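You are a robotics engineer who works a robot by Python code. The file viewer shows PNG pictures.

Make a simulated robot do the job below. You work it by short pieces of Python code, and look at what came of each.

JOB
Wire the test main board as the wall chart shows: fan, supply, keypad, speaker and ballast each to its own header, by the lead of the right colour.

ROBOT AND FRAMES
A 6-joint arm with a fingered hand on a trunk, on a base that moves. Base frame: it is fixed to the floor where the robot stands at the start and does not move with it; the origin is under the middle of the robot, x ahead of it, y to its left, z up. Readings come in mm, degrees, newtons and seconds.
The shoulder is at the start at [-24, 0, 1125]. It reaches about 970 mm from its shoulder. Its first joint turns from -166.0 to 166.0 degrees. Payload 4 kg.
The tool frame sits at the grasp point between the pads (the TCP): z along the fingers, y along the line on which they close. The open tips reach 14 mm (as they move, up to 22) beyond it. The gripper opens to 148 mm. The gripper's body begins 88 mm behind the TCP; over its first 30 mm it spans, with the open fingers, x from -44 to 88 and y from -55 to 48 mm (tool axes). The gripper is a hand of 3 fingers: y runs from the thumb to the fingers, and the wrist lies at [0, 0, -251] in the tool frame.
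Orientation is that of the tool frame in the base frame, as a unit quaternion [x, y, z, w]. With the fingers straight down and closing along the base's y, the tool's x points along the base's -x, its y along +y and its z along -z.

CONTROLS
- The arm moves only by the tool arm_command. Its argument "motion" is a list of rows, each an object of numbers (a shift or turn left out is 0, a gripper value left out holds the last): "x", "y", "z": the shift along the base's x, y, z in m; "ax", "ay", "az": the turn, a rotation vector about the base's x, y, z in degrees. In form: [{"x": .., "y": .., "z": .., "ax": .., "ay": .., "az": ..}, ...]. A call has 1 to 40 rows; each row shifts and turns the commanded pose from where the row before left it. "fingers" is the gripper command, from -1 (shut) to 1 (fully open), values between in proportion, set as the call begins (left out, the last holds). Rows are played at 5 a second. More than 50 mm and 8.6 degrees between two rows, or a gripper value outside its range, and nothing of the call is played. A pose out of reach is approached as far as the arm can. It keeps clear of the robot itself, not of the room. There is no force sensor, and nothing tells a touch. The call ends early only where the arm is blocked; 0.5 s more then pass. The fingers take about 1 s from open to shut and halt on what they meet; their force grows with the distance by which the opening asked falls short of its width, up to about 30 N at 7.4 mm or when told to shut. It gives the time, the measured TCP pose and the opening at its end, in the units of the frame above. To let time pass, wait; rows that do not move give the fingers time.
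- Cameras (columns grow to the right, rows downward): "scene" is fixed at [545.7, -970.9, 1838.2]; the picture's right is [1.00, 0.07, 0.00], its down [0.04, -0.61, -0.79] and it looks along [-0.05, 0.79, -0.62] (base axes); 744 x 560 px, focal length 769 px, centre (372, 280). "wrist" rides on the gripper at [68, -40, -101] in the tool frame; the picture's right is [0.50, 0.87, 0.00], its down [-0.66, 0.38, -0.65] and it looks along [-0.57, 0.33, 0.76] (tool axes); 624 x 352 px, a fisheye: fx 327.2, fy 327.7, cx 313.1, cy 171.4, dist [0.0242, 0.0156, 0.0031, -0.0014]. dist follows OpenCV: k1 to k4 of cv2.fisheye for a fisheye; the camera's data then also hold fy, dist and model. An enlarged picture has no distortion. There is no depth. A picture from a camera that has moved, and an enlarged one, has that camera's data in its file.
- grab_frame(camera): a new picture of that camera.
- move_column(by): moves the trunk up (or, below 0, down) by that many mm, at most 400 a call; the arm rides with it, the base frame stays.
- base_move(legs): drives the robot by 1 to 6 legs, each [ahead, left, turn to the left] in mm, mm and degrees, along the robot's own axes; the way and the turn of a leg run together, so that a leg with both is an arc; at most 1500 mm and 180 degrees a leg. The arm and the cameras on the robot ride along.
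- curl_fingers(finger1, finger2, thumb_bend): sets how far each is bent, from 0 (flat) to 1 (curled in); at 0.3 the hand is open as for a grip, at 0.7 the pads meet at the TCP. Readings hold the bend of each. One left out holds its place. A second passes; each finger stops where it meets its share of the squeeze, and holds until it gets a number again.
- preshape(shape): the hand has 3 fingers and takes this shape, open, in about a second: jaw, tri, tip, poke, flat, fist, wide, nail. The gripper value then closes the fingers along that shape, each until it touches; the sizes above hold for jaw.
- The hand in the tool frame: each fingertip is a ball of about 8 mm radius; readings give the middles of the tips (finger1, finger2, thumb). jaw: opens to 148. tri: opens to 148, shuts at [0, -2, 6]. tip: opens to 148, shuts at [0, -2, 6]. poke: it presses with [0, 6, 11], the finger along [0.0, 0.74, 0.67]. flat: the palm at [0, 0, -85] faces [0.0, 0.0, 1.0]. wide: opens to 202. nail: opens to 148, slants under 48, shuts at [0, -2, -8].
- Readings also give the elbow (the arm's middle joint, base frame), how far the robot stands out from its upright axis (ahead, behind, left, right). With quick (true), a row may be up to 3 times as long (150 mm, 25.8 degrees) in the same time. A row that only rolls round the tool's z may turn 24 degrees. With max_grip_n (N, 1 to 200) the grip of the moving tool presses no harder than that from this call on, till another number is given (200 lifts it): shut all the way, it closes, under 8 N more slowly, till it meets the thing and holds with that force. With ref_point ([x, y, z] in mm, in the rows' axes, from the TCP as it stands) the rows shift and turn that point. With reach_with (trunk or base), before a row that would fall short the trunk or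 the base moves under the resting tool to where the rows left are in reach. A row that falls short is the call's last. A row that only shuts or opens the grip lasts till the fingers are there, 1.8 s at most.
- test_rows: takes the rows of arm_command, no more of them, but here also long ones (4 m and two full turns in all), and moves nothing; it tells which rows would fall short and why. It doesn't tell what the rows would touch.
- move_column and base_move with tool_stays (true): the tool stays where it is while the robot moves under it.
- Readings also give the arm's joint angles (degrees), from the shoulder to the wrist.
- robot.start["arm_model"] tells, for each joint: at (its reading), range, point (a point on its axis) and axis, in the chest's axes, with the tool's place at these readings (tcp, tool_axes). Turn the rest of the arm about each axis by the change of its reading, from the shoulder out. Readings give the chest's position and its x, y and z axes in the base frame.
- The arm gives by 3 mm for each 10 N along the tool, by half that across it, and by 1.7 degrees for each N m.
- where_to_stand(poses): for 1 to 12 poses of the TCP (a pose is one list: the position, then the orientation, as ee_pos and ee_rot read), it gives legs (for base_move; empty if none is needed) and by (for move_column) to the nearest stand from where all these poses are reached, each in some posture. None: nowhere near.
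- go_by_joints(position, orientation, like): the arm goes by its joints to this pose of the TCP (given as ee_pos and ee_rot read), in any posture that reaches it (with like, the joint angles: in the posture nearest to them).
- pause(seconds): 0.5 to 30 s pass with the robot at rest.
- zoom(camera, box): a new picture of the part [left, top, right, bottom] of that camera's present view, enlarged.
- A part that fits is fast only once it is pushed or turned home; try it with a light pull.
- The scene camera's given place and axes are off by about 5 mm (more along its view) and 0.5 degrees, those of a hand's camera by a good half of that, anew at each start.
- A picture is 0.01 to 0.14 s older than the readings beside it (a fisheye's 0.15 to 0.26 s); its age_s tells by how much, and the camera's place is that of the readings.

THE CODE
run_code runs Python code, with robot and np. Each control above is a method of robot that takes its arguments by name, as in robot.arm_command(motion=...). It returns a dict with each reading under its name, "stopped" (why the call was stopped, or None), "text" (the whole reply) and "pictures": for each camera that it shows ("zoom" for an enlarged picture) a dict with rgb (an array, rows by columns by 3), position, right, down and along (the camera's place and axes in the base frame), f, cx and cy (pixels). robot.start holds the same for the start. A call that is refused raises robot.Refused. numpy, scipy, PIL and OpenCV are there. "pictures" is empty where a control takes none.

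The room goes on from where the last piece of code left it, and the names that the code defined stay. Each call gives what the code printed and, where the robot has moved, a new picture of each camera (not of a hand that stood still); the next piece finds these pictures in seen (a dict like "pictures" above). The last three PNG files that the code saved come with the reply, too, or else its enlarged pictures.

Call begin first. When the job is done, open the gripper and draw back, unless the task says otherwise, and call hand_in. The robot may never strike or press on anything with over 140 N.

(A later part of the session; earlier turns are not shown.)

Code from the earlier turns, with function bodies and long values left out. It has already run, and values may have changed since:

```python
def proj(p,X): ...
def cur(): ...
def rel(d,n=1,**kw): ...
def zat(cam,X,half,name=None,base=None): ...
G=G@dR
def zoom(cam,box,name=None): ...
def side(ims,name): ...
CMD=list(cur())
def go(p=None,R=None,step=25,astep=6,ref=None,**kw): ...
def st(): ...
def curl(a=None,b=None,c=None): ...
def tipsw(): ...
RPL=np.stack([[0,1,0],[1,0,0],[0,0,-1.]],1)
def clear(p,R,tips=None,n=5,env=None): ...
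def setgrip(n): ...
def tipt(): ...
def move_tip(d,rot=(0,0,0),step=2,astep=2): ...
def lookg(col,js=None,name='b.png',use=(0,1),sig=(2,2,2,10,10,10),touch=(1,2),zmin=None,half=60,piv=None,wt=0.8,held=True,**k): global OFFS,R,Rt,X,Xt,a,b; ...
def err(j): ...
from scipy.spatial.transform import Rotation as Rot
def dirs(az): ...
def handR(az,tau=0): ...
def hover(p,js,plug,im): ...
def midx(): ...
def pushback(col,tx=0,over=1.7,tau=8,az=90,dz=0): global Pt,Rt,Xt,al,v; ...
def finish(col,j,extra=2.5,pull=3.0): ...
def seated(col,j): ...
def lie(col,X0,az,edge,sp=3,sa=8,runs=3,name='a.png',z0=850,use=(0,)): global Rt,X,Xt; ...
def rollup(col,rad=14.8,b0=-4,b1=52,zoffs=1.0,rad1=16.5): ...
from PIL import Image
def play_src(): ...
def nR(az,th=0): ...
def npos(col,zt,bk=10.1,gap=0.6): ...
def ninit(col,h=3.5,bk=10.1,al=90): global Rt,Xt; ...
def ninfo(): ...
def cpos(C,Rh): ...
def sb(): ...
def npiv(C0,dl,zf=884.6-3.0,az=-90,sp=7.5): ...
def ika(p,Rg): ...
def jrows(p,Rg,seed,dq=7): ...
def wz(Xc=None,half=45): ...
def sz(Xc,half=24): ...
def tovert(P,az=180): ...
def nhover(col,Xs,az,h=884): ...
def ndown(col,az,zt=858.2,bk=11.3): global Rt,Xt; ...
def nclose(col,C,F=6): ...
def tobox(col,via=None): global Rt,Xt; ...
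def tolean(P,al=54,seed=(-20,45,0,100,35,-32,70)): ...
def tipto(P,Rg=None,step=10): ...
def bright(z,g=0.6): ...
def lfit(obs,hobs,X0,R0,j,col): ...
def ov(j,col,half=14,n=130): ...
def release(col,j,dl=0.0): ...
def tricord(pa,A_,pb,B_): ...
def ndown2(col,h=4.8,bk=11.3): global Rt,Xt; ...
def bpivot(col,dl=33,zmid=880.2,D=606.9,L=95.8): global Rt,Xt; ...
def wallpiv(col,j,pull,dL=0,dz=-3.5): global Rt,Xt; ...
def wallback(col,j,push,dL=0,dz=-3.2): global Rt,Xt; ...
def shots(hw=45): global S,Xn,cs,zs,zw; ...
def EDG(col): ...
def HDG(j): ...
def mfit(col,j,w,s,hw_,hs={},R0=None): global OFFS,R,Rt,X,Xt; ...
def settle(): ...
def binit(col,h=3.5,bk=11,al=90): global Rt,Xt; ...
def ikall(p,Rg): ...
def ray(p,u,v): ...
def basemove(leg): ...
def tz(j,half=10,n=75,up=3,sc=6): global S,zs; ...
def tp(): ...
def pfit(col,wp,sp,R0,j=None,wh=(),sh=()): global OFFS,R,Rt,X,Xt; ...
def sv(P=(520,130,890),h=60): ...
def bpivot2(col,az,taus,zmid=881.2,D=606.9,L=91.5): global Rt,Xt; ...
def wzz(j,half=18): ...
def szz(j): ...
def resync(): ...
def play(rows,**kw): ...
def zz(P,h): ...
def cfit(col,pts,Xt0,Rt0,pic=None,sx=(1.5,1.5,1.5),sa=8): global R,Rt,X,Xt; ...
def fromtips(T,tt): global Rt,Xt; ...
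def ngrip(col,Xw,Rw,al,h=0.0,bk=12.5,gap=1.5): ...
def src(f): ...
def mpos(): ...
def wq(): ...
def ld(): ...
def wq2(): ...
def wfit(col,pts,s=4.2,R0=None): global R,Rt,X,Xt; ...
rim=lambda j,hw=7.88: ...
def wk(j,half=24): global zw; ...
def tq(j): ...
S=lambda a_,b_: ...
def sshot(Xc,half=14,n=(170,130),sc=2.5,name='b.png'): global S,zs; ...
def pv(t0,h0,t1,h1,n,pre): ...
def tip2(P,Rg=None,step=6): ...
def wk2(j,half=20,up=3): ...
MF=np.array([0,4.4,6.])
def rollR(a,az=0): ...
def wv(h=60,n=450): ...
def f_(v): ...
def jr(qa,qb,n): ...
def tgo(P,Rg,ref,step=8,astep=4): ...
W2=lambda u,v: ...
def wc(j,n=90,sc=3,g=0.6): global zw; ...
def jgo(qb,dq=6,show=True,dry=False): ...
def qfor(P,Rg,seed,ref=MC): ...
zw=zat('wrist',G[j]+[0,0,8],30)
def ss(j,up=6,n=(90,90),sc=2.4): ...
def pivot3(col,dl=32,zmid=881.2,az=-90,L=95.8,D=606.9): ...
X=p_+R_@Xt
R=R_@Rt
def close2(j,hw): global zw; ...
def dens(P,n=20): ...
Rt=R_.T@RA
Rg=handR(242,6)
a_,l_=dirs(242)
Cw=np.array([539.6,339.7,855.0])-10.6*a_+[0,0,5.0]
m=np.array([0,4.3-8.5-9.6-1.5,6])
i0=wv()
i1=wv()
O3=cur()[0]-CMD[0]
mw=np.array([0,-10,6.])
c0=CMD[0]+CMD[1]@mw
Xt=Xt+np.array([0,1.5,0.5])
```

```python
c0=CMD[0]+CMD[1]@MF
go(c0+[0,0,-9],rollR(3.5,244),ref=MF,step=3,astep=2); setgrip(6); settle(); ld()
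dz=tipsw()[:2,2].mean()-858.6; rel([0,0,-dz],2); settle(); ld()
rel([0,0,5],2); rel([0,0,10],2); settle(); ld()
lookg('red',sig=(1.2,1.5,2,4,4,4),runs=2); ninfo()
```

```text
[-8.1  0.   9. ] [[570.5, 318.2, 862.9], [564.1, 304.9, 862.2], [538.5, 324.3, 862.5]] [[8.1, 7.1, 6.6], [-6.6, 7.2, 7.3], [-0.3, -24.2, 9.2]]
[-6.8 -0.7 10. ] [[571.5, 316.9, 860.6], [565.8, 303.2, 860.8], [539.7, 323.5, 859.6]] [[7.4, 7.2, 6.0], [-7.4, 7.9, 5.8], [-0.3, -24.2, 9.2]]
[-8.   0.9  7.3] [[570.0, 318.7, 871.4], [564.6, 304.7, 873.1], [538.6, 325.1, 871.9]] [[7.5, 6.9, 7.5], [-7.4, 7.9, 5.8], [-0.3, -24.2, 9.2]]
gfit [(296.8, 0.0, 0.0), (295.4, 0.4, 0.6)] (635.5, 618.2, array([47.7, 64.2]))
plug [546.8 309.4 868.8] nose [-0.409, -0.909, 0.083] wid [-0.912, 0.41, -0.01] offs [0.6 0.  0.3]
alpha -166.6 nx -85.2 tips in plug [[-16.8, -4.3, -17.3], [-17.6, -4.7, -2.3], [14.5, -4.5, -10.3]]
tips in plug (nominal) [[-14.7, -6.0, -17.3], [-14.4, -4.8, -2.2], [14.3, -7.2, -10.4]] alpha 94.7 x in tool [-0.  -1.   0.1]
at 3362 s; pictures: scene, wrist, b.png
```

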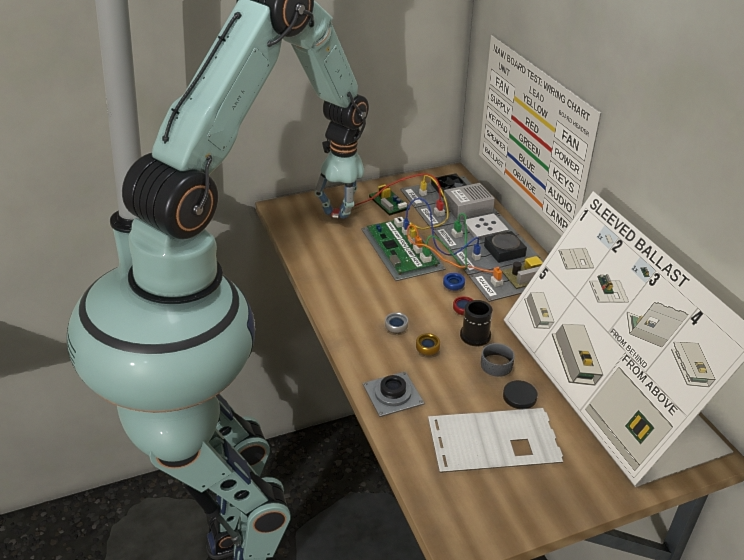

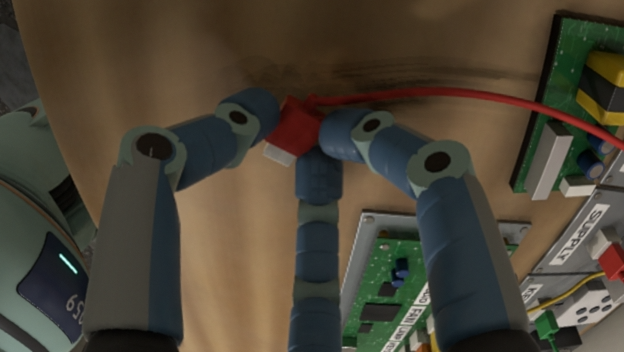

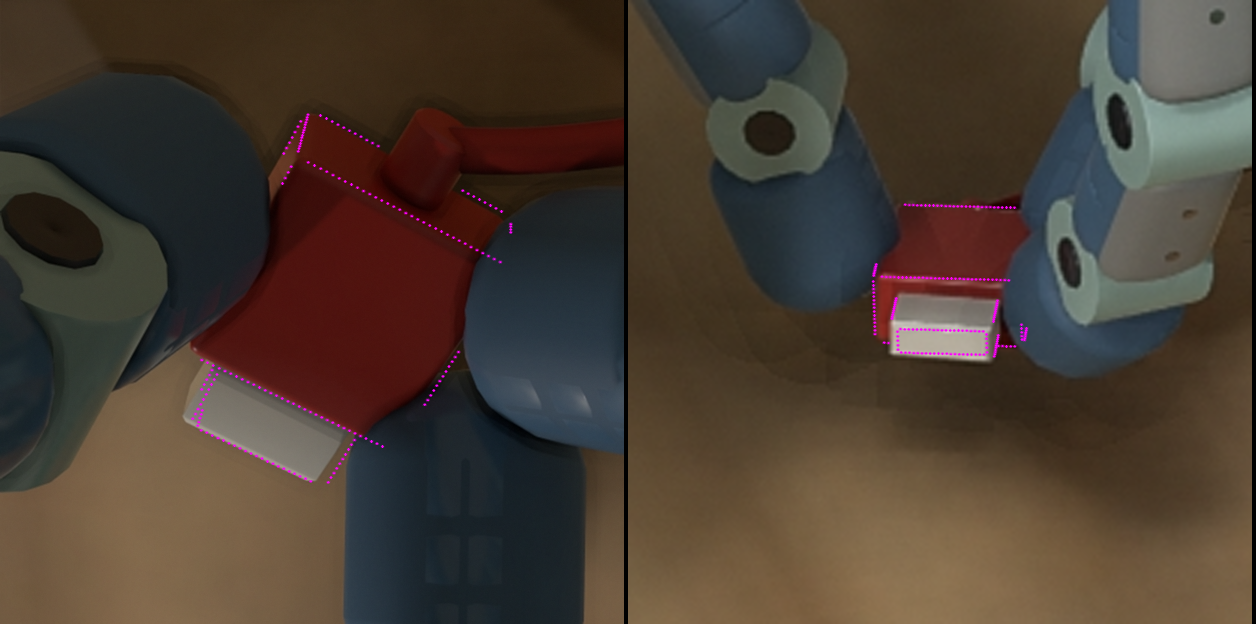

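```python
go([555,305,960],handR(248,0),ref=mw,step=8); go([570,210,960],handR(260,0),ref=mw,step=8); i0=zoom('scene',[320,140,520,300])['rgb']
go([605,110,935],handR(270,0),ref=mw,step=8); settle(); ld(); side([i0,zoom('scene',[320,140,520,300])['rgb']],'a.png')
O3=cur()[0]-CMD[0]; Cc=Xt-10.1*Rt[:,2]
go(np.array([606.5,95.8,905])-O3,rollR(2,-90),ref=Cc,step=8); go(np.array([606.5,95.8,891])-O3,rollR(2,-90),ref=Cc,step=5); settle()
lookg('red',sig=(1.2,1.5,2,4,4,4),runs=2); ninfo(); st()
```

```text
[-8.4  0.7  6.8] [[613.5, 118.2, 940.2], [614.5, 103.3, 942.0], [582.3, 110.4, 938.8]] [[7.5, 6.9, 7.5], [-7.4, 7.9, 5.8], [-0.3, -24.2, 9.2]]
gfit [(323.2, 0.0, 0.0), (315.8, 0.4, 1.2)] (656.2, 635.6, array([62.7, 70.3]))
plug [606.3  86.3 892.6] nose [-0.011, -0.997, 0.08] wid [-1.0, 0.009, -0.027] offs [0.6 0.1 0.4]
alpha 169.8 nx -85.5 tips in plug [[-16.9, -4.6, -17.9], [-18.1, -5.1, -2.9], [14.2, -4.3, -9.8]]
tips in plug (nominal) [[-14.8, -6.3, -17.8], [-14.9, -5.1, -2.7], [14.0, -7.0, -9.9]] alpha 94.4 x in tool [ 0.  -1.   0.1]
t 3374.6 p [617.1  97.9 903.8] -cmd [-7.6  2.3  7.4] [-0.1  0.1  0.1] q [-6.7, 30.1, 0.0, 114.0, -0.9, 32.4, 6.9] tips [[7.5, 6.9, 7.5], [-7.4, 7.9, 5.8], [-0.3, -24.2, 9.2]] [0.69, 0.69, 0.64]
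at 3375 s; pictures: scene, wrist, a.png, b.png
```

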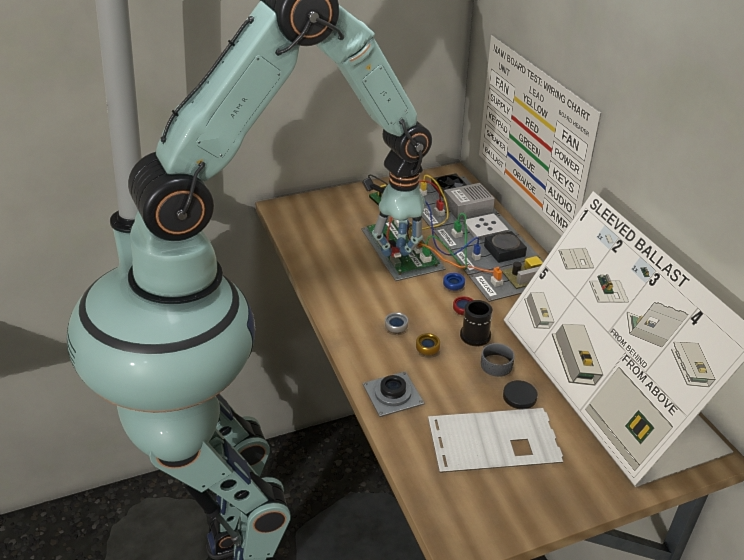

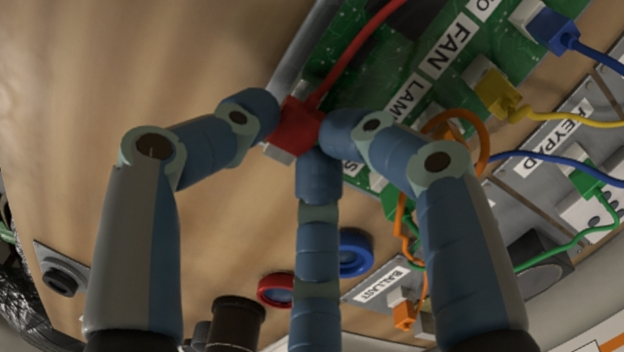

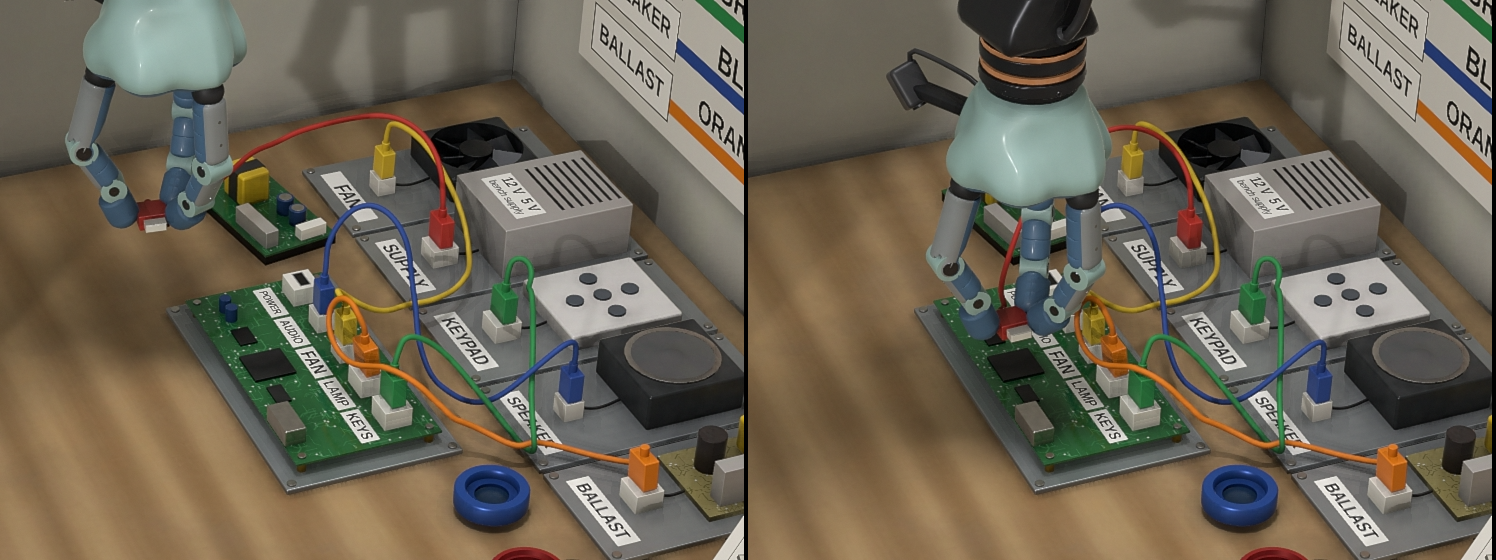

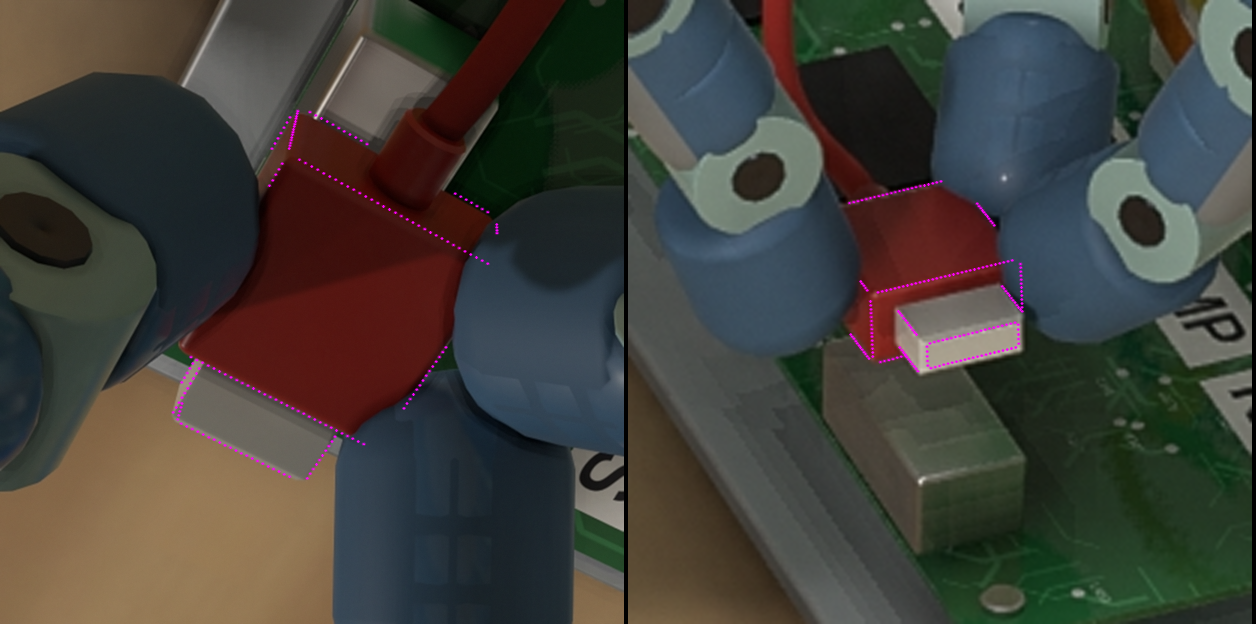

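```python
col='red'; dl=32; zmid=881.3; Rw=Rot.from_rotvec([0,np.radians(2.5),0]).as_matrix()
Cc=X-10.1*R[:,2]; mc=np.array([0,-9.0,7.]); zt=tipsw()[:,2].mean(); dz=zt-(CMD[0]+CMD[1]@mc)[2]; print(Cc,zt,dz)
rel([606.8-Cc[0],95.8-Cc[1],-3],2); C0=CMD[0]+CMD[1]@mc
zf=zmid-dz+7.5*np.sin(np.radians(dl)); ims=[]
for d_ in (0,dl/2,dl):
    go([C0[0],C0[1],zf-7.5*np.sin(np.radians(d_))],Rw@handR(-90,-d_),ref=mc,step=3,astep=5); settle(); ld(); ims+=[sb()]
side(ims,'a.png'); ninit(col,h=0.8,al=90-dl,bk=11); Xt=Xt+[0,2.5,0.5]; lookg(col,sig=(1.5,1.5,2,5,4,4),runs=2); ninfo(); st()
```

```text
[606.4  96.4 891.8] 896.419974653078 6.716481939649043
[-7.2  0.4  6. ] [[624.4, 101.9, 883.5], [625.5, 88.0, 885.1], [593.3, 95.1, 883.1]] [[6.5, 6.8, 7.4], [-7.4, 7.9, 5.8], [-0.3, -24.2, 9.2]]
[-8.  1.  7.] [[622.0, 103.3, 882.1], [624.1, 88.0, 885.9], [593.3, 95.6, 882.5]] [[7.2, 5.4, 5.6], [-8.6, 7.2, 6.1], [0.3, -23.3, 8.9]]
[-7.7  1.2  7.3] [[623.9, 102.3, 877.6], [624.9, 88.4, 885.3], [593.6, 95.4, 881.0]] [[7.1, 7.1, 6.7], [-8.8, 7.7, 7.5], [0.3, -23.3, 8.9]]
gfit [(320.1, 0.0, 0.0), (319.5, 0.1, 0.2)] (613.2, 582.6, array([60.5, 85.7]))
plug [607.2  84.8 879.7] nose [0.027, -0.999, -0.021] wid [-1.0, -0.027, 0.007] offs [0.7 0.  0.4]
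alpha -3.1 nx -56.7 tips in plug [[-17.4, 2.3, -16.5], [-18.0, -5.7, -2.8], [13.1, -1.0, -10.5]]
tips in plug (nominal) [[-15.0, 1.9, -17.4], [-15.0, -6.4, -4.7], [12.9, -3.2, -11.6]] alpha 56.8 x in tool [ 0.  -1.   0.1]
t 3379.9 p [617.3  99.9 887.4] -cmd [-7.7  1.2  7.3] [-0.1  0.6 -0.1] q [-22.5, 40.8, 0.0, 105.5, -39.9, 52.3, 52.9] tips [[7.1, 7.1, 6.7], [-8.8, 7.7, 7.5], [0.3, -23.3, 8.9]] [0.69, 0.68, 0.64]
at 3380 s; pictures: scene, wrist, a.png, b.png
```

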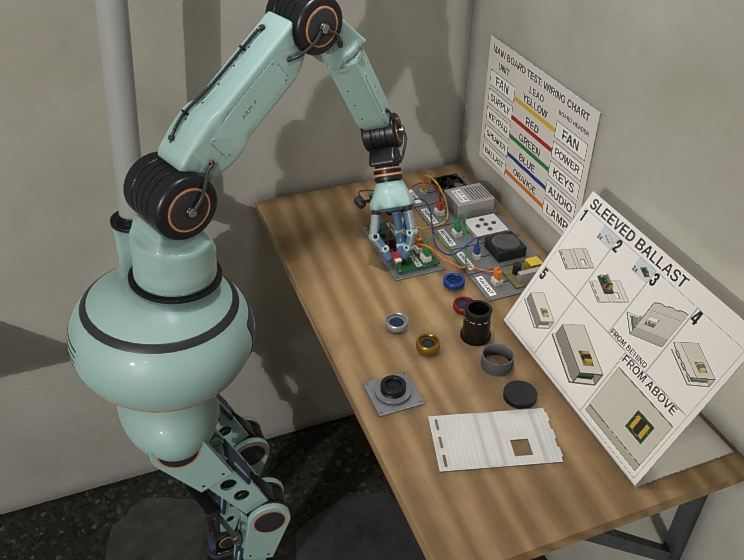

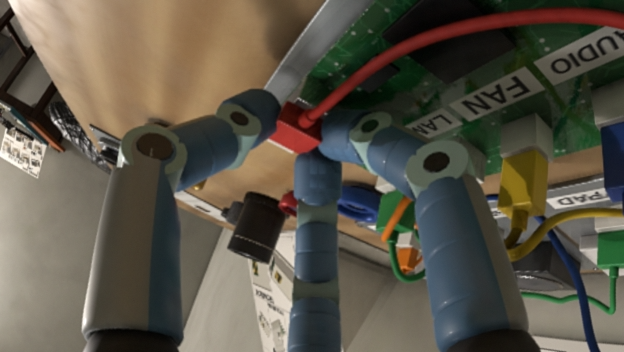

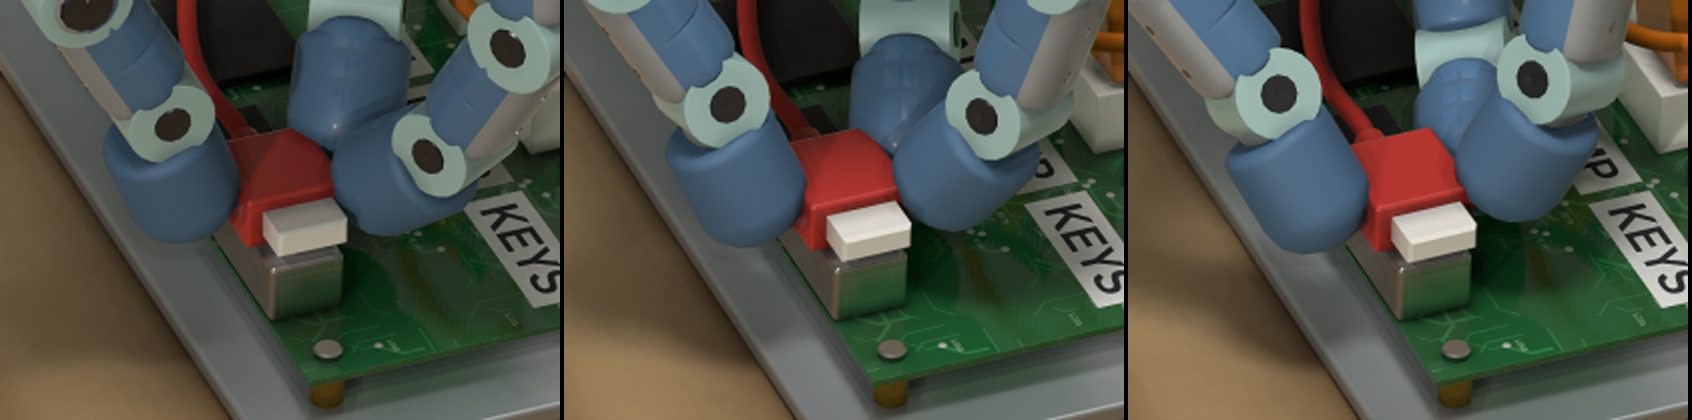

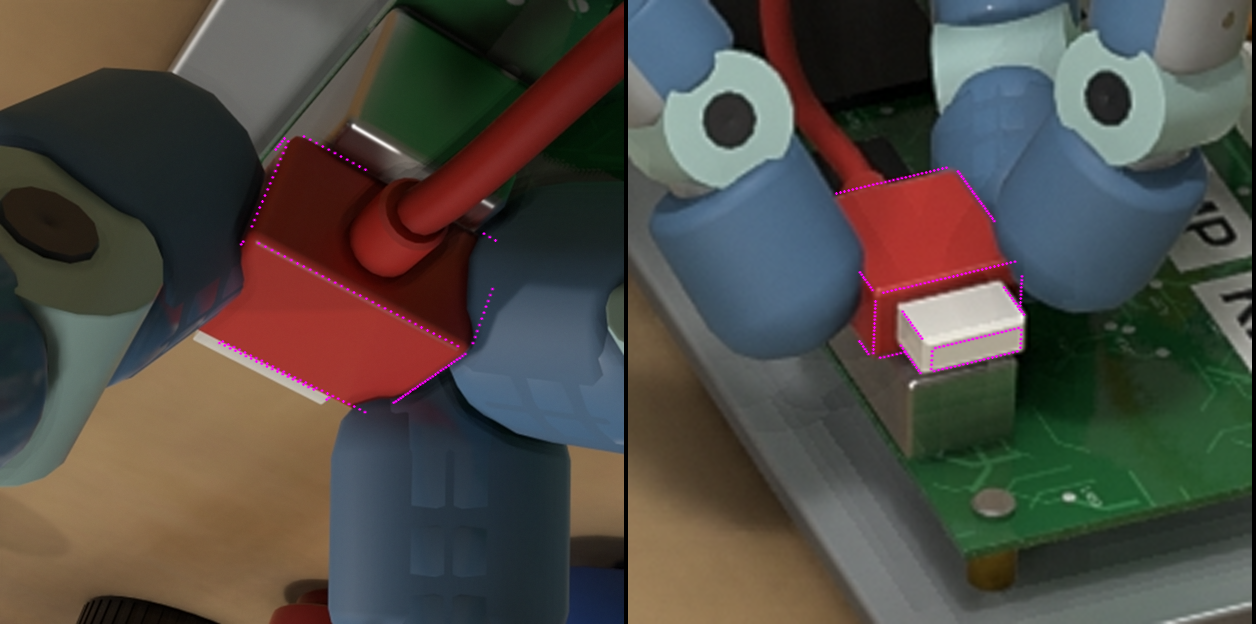

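```python
rel([0,0,-0.7]); setgrip(12); curl(None,None,0.75); settle(); ld()
rel([0,0,6],3); rel([0,0,8],2); settle(); ld(); lookg(col,sig=(1.2,1.2,1.5,4,4,4),runs=2); ninfo(); XtR,RtR=Xt.copy(),Rt.copy()
j=0; Rg=RPL@Rt.T; print(clear(G[j]+[0,0,-4]-Rg@tipt(),Rg,n=7))
```

```text
[-8.   1.5  8.1] [[623.6, 102.6, 877.7], [625.1, 89.9, 885.9], [595.0, 95.1, 881.0]] [[7.1, 7.1, 6.7], [-8.1, 8.1, 6.5], [-0.2, -21.6, 9.3]]
[-8.5  1.5  5.5] [[624.1, 102.4, 888.0], [624.6, 89.9, 897.3], [596.0, 95.3, 893.4]] [[7.4, 8.1, 7.7], [-8.1, 8.1, 6.5], [-0.7, -20.3, 8.2]]
gfit [(300.4, 0.0, 0.0), (300.2, 0.3, 1.1)] (575.6, 549.3, array([53.8, 82.3]))
plug [608.6  84.5 891.1] nose [0.03, -0.999, 0.034] wid [-0.999, -0.029, 0.038] offs [0.4 0.  0.2]
alpha -3.3 nx -60.0 tips in plug [[-16.5, 1.3, -17.3], [-16.3, -7.5, -4.5], [12.0, -2.8, -10.9]]
tips in plug (nominal) [[-13.2, -0.2, -18.4], [-12.9, -7.8, -5.3], [11.9, -3.9, -12.3]] alpha 60.1 x in tool [-0. -1.  0.]
[('f2.1', 'caps', 0.8), ('f2.0', 'h0', 2.0), ('f1.0', 'p1', 2.5), ('f2.0', 'p1', 3.8), ('f2.0', 'h1', 4.0), ('f2.1', 'pcb', 4.8), ('f2.2', 'pcb', 6.3)]
at 3384 s; pictures: scene, wrist, b.png
```

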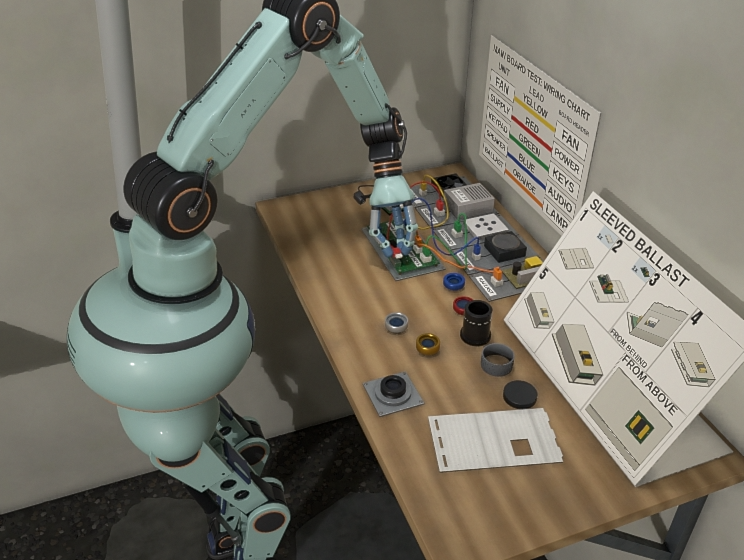

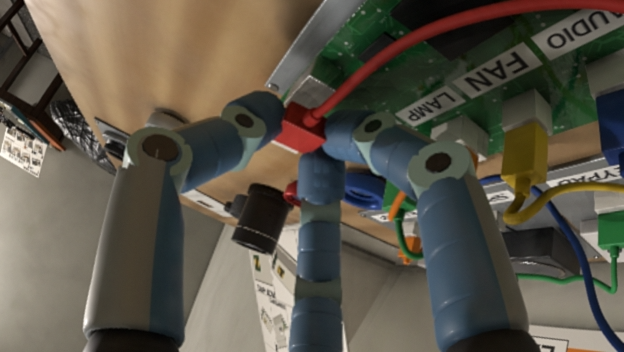

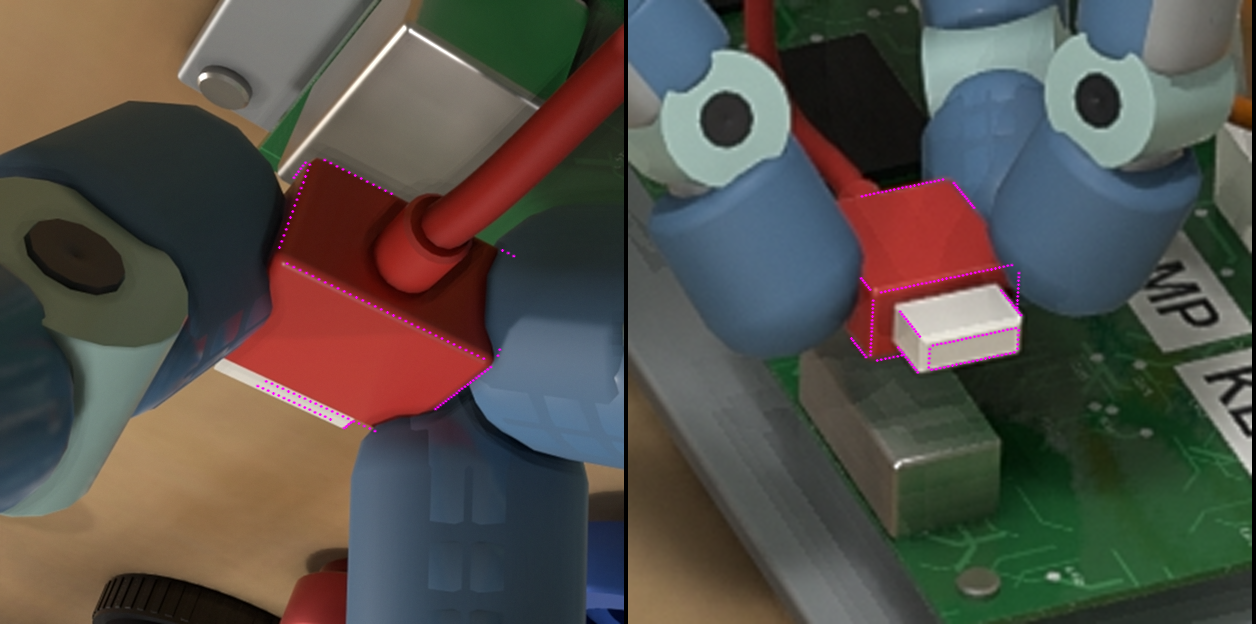

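```python
Cc=X-10.1*R[:,2]; rel([607.3-Cc[0],95.5-Cc[1],-8],3); rel([0,0,-5.5],3); settle(); ld()
rel([0,0,-1.5]); settle(); ld(); i0=sb()
rel([0,0,6],3); rel([0,0,9],2); settle(); ld(); lookg(col,sig=(1.2,1.2,1.5,4,4,4),runs=2); ninfo(); XtR,RtR=Xt.copy(),Rt.copy()
side([i0,sb()],'a.png')
```

```text
[-8.   0.5  7.9] [[624.4, 103.2, 878.4], [624.1, 89.8, 886.2], [595.5, 95.2, 882.3]] [[7.4, 8.8, 5.9], [-8.1, 8.1, 6.5], [-0.7, -20.3, 8.2]]
[-8.1  0.6  8.9] [[624.4, 103.3, 877.9], [623.4, 89.2, 884.4], [595.4, 95.3, 881.9]] [[7.4, 8.8, 5.9], [-8.0, 7.5, 8.0], [-0.7, -20.3, 8.2]]
[-7.6  0.2  7.3] [[624.4, 101.3, 890.7], [625.3, 89.3, 897.9], [595.9, 94.9, 895.3]] [[6.4, 8.4, 7.3], [-7.7, 8.9, 7.5], [-0.7, -20.3, 8.2]]
gfit [(310.1, 0.0, 0.0), (309.8, 0.7, 1.5)] (582.6, 564.7, array([55.3, 85.8]))
plug [607.8  84.2 893.1] nose [0.018, -0.999, 0.031] wid [-0.999, -0.017, 0.036] offs [0.1 0.  0.1]
alpha -2.0 nx -59.8 tips in plug [[-16.7, 0.8, -16.6], [-17.1, -6.1, -4.3], [12.1, -2.5, -10.5]]
tips in plug (nominal) [[-13.0, 0.2, -18.3], [-12.9, -7.4, -5.2], [12.0, -3.6, -12.0]] alpha 59.8 x in tool [-0. -1.  0.]
at 3390 s; pictures: scene, wrist, b.png, a.png
```

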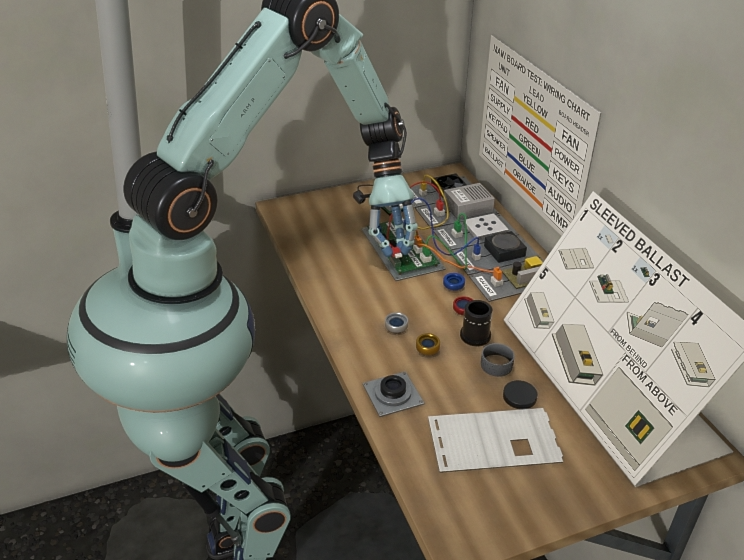

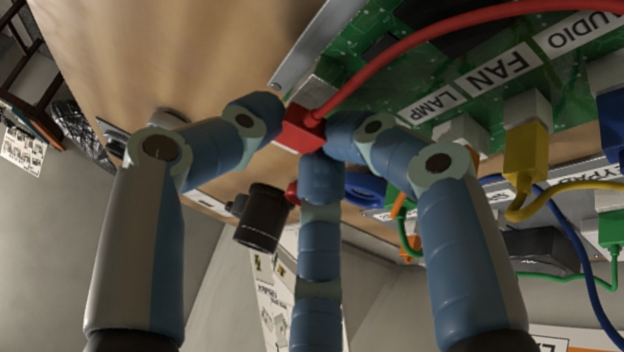

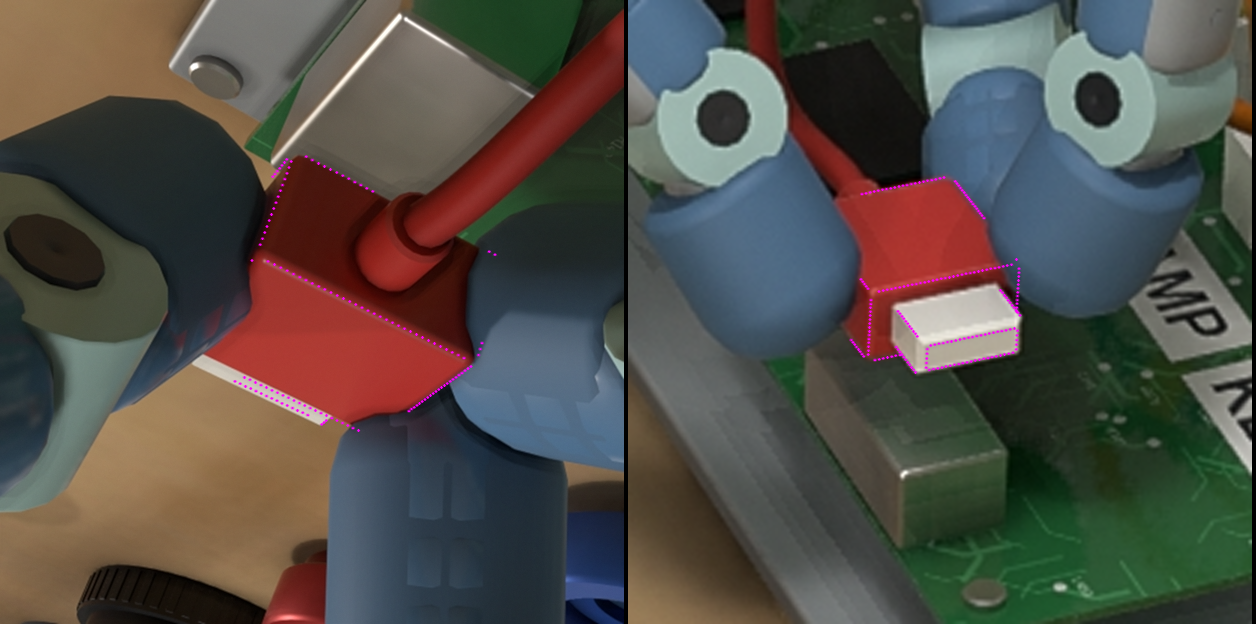

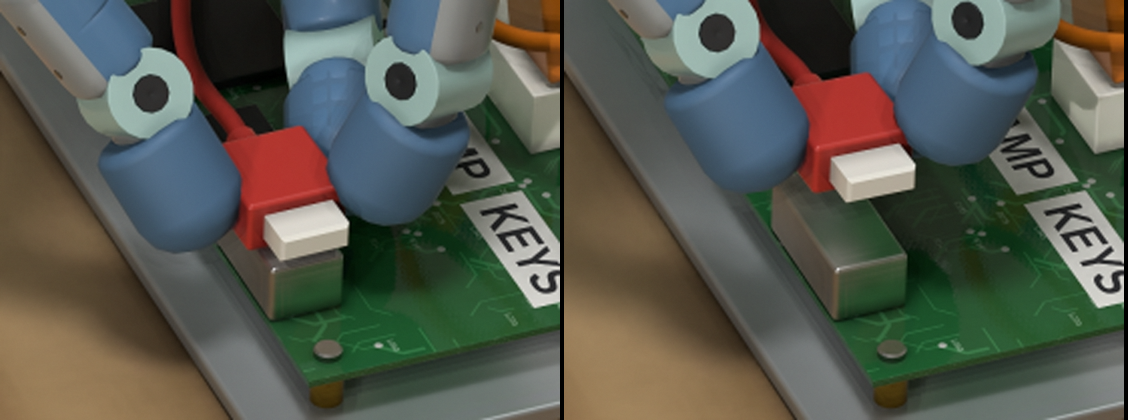

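```python
rel([-3,0,35],3)
go([600,150,990],handR(-90,0),ref=mw,step=12,astep=5); go([620,220,1020],handR(225,0),ref=mw,step=12,astep=6)
go([660,235,1030],handR(180,0),ref=mw,step=12,astep=6); settle(); st(); i0=zoom('scene',[320,100,540,290])['rgb']
Rg=RPL@Rt.T; qb=qfor([670,245,1020],Rg,[-28,25,0,130,25,-45,90],ref=mw); print(qb)
ok=jgo(qb); print(ok); settle(); st()
side([i0,zoom('scene',[320,100,540,290])['rgb']],'a.png')
```

```text
t 3397.5 p [ 649.7  223.8 1043.1] -cmd [-10.3  -1.2   7.1] [0.3 0.4 0.4] q [-21.3, 22.8, 0.0, 97.7, -2.0, 54.5, 111.4] tips [[6.4, 8.4, 7.3], [-7.7, 8.9, 7.5], [-0.7, -20.3, 8.2]] [0.68, 0.68, 0.65]
[-34.   21.8   0.  137.8  39.6 -48.7  76.8]
path [[651.0, 223.0, 1044.0], [660.0, 278.0, 1013.0], [669.0, 309.0, 998.0], [676.0, 311.0, 995.0], [676.0, 284.0, 1002.0], [665.0, 235.0, 1023.0]]
True
t 3402.7 p [ 666.4  237.1 1022.9] -cmd [-7.5  0.7  7.7] [-0.2  0.2  0.3] q [-34.0, 22.1, 0.0, 137.5, 39.7, -49.0, 76.9] tips [[6.4, 8.4, 7.3], [-7.7, 8.9, 7.5], [-0.7, -20.3, 8.2]] [0.68, 0.68, 0.65]
at 3403 s; pictures: scene, wrist, a.png
```

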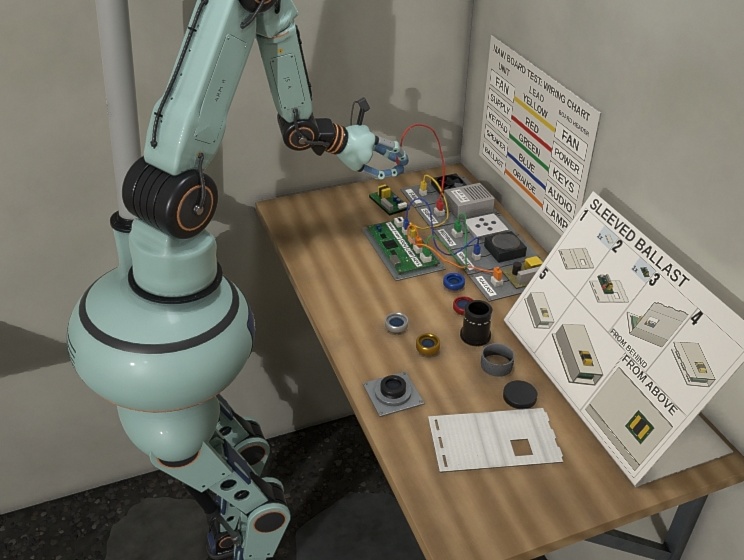

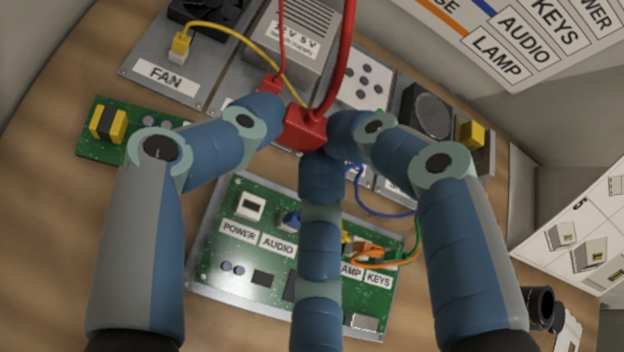

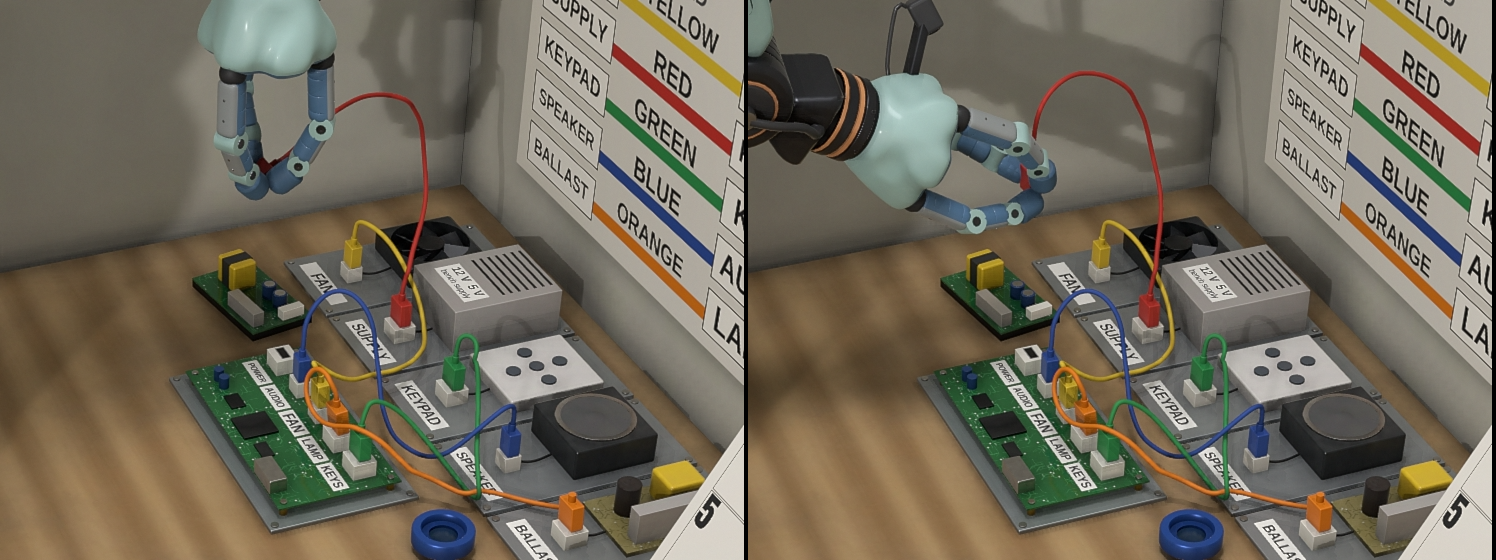

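```python
j=0; O3=cur()[0]-CMD[0]
tip2(G[0]+[-3,18,70],Rg,step=8); tip2(G[0]+[0,14,18],Rg,step=6); settle(); O3=cur()[0]-CMD[0]; tip2(G[0]+[0,0,11],Rg,step=3); settle(); st()
p_,R_=cur(); X=p_+R_@Xt; R=R_@Rt; Xn=X.copy(); print(err(0))
close2(0,7.88); zoom('scene',[340,130,520,270],'b.png');
```

```text
t 3409.2 p [666.4 219.8 910.8] -cmd [-6.5  0.3  4.9] [0.2 0.3 0.2] q [-30.0, 41.0, 0.0, 135.9, 28.1, -62.5, 89.6] tips [[6.4, 8.4, 7.3], [-7.7, 8.9, 7.5], [-0.7, -20.3, 8.2]] [0.68, 0.68, 0.65]
(array([ 2.6,  1.1, 10.6]), array([0.2, 0.3, 0.2]))
[9.6, 5, -20.2] [487.8 -43.1]
[9.6, -5, -20.2] [380.3 243.6]
[-9.6, -5, -20.2] [969.2 533.1]
[9.6, -5, 0] [173.8 484.4]
[-6.5, -2.5, 8] [551.3 695.2]
[6.5, -2.5, 8] [213.7 538.9]
[array([476., 896.]), array([539., 715.]), array([157., 538.]), array([ 85., 720.])]
at 3409 s; pictures: scene, wrist, a.png, b.png
```

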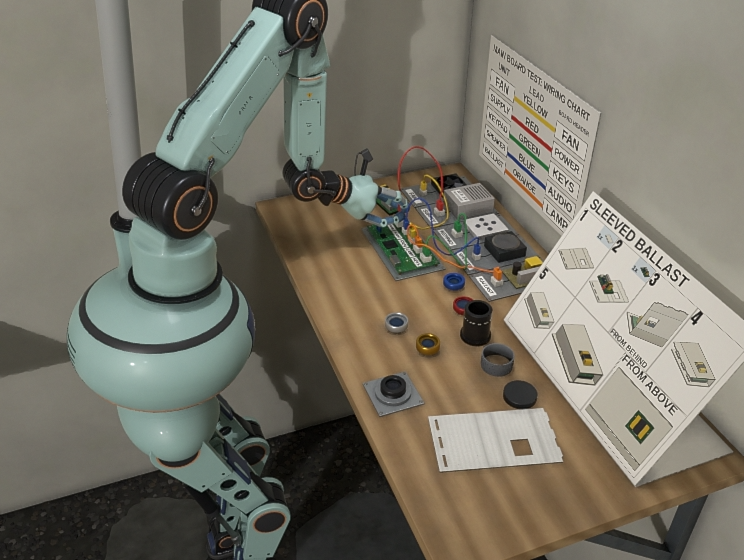

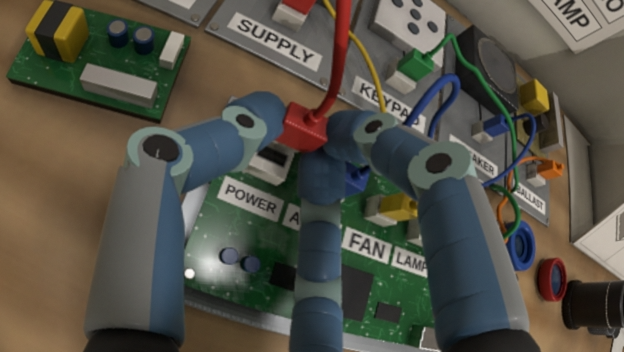

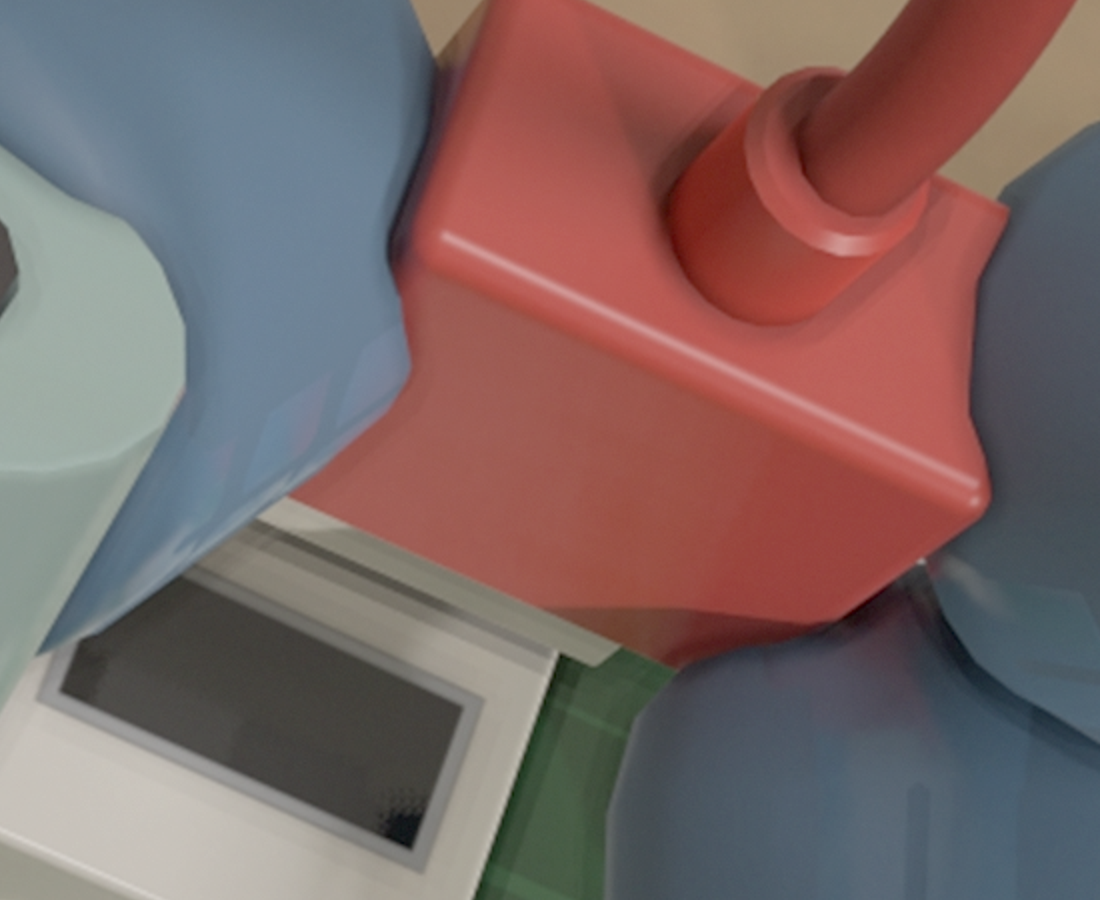

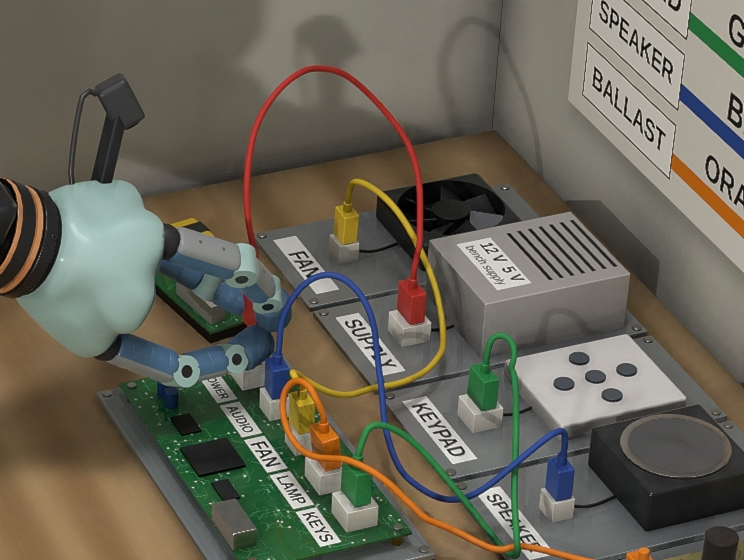

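```python
pfit('red',[([9.6,5,-20.2],W2(502,-41)),([9.6,-5,-20.2],W2(402,250)),([-9.6,-5,-20.2],W2(1000,522)),([-6.5,-2.5,8],W2(596,668))],[],R.copy(),j=0,wh=[([-3.85,-7.88,0],W2(424,872)),([3.85,-7.88,0],W2(485,700)),([-3.85,7.88,0],W2(37,700))])
```

```text
res [ 0.2 -0.2 -0.   0.3 -0.2 -0.1 -0.   0.1  0.2  0.7  0.6 -0.7 -0.6  0.1] cam [-0.3 -1.8  1.1  0.   0.   0. ]
X [675.9 225.5 897.3] tips [[-16.5, -0.2, -17.2], [-16.4, -7.6, -5.1], [12.5, -3.0, -11.8]] alpha 57.9
err (array([ 3.5, -1.8, 11.9]), array([-1. , -1.7,  1.9]))
at 3409 s; pictures: none, as the robot has not moved
```

```python
def wc2(j,n=130):
    global zw
    P=G[j]+[-2,-3,1]; zw=zat('wrist',P,40); u,v=proj(zw,P)[0].astype(int)
    return np.array(Image.fromarray(bright(zw,0.6)[v-n:v+n,u-n:u+n]).resize((440,440),Image.BICUBIC))
move_tip([-3.4,1.8,-6],rot=(0.8,1.5,-1.5),step=3); settle(); ld(); ims=[wc2(0)]
move_tip([0,0,-3.3]); settle(); ld(); ims.append(wc2(0))
move_tip([0,0,-1.6]); settle(); ld(); ims.append(wc2(0)); p_,R_=cur(); print((p_+R_@tipt()-G[0]).round(1))
side(ims,'a.png'); P=G[0]+[-3.85,-7.88,0]; print([((proj(zw,P+d_)[0]-proj(zw,P)[0])*440/260).round(1) for d_ in np.eye(3)])
```

```text
[-7.6  0.9  7.3] [[671.9, 213.6, 908.7], [664.6, 213.6, 896.6], [668.9, 242.5, 903.1]] [[6.4, 8.4, 7.3], [-7.7, 8.9, 7.5], [-0.7, -20.3, 8.2]]
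[-8.6 -0.1  6.1] [[670.9, 212.7, 904.2], [663.6, 212.6, 892.1], [667.9, 241.6, 898.6]] [[6.4, 8.4, 7.3], [-7.7, 8.9, 7.5], [-0.7, -20.3, 8.2]]
[-6.9  1.2  8.1] [[672.6, 214.0, 904.6], [665.3, 213.9, 892.5], [669.6, 242.9, 899.0]] [[6.4, 8.4, 7.3], [-7.7, 8.9, 7.5], [-0.7, -20.3, 8.2]]
[0.2 3.1 2. ]
[array([  7.1, -22.7]), array([-22.8,  -9.9]), array([ 9.4, -6.5])]
at 3413 s; pictures: scene, wrist, a.png
```

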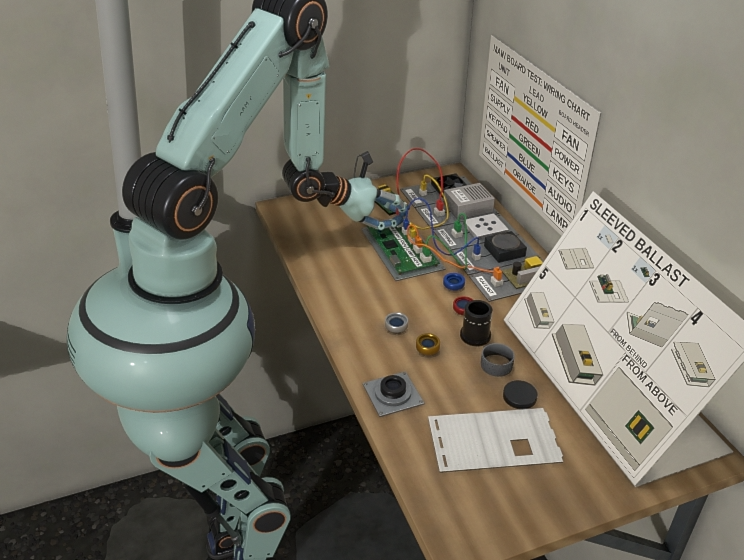

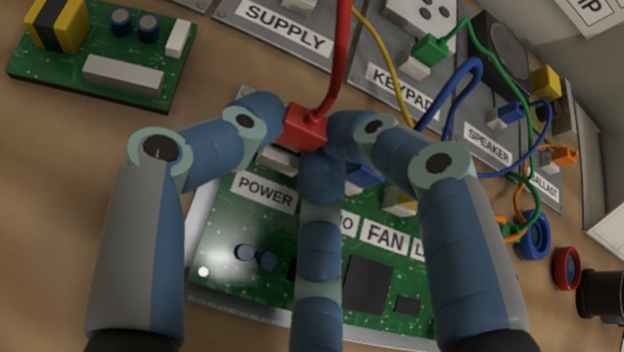

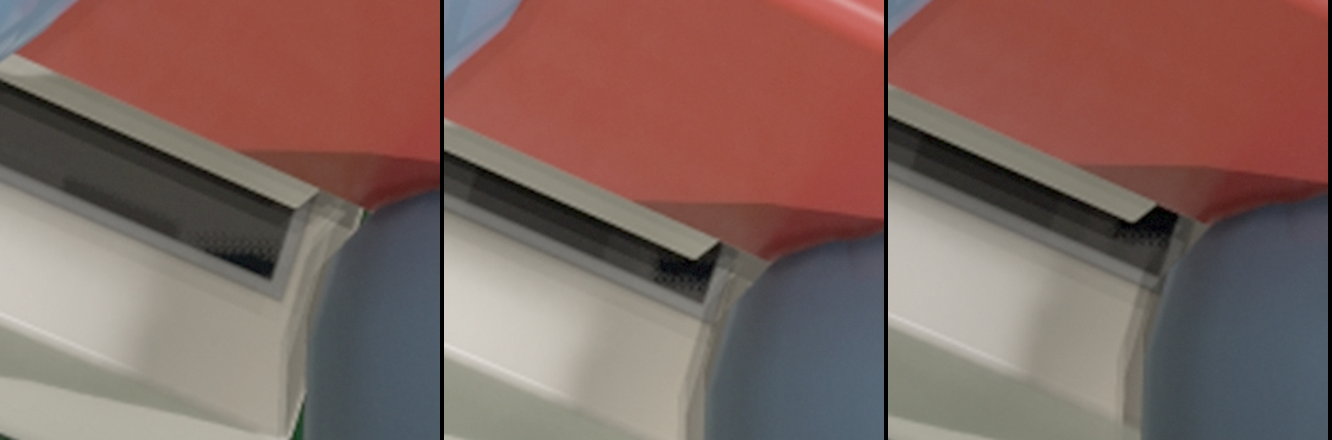

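```python
ims=[]
for d_ in ([-0.4,-0.9,-0.8],[0,0,-1.4],[0,0,-1.5]):
    move_tip(d_); settle(); ld(); ims.append(wc2(0)); p_,R_=cur(); print((p_+R_@tipt()-G[0]).round(1))
side(ims,'a.png'); Image.fromarray(tq(0)).save('b.png')
```

```text
[-6.3  1.3  7. ] [[672.8, 213.1, 902.7], [665.4, 213.0, 890.6], [669.8, 242.0, 897.1]] [[6.4, 8.4, 7.3], [-7.7, 8.9, 7.5], [-0.7, -20.3, 8.2]]
[0.3 2.3 0. ]
[-7.3  0.4  7.3] [[671.8, 212.3, 901.6], [664.5, 212.2, 889.5], [668.8, 241.2, 896.0]] [[6.4, 8.4, 7.3], [-7.7, 8.9, 7.5], [-0.7, -20.3, 8.2]]
[-0.7  1.4 -1.1]
[-6.  -0.1  6.9] [[674.4, 212.9, 901.2], [665.5, 211.6, 887.1], [670.1, 240.7, 894.2]] [[8.4, 7.2, 7.6], [-8.3, 9.0, 7.5], [-0.7, -20.3, 8.2]]
[ 0.6  0.9 -2.9]
at 3416 s; pictures: scene, wrist, a.png, b.png
```

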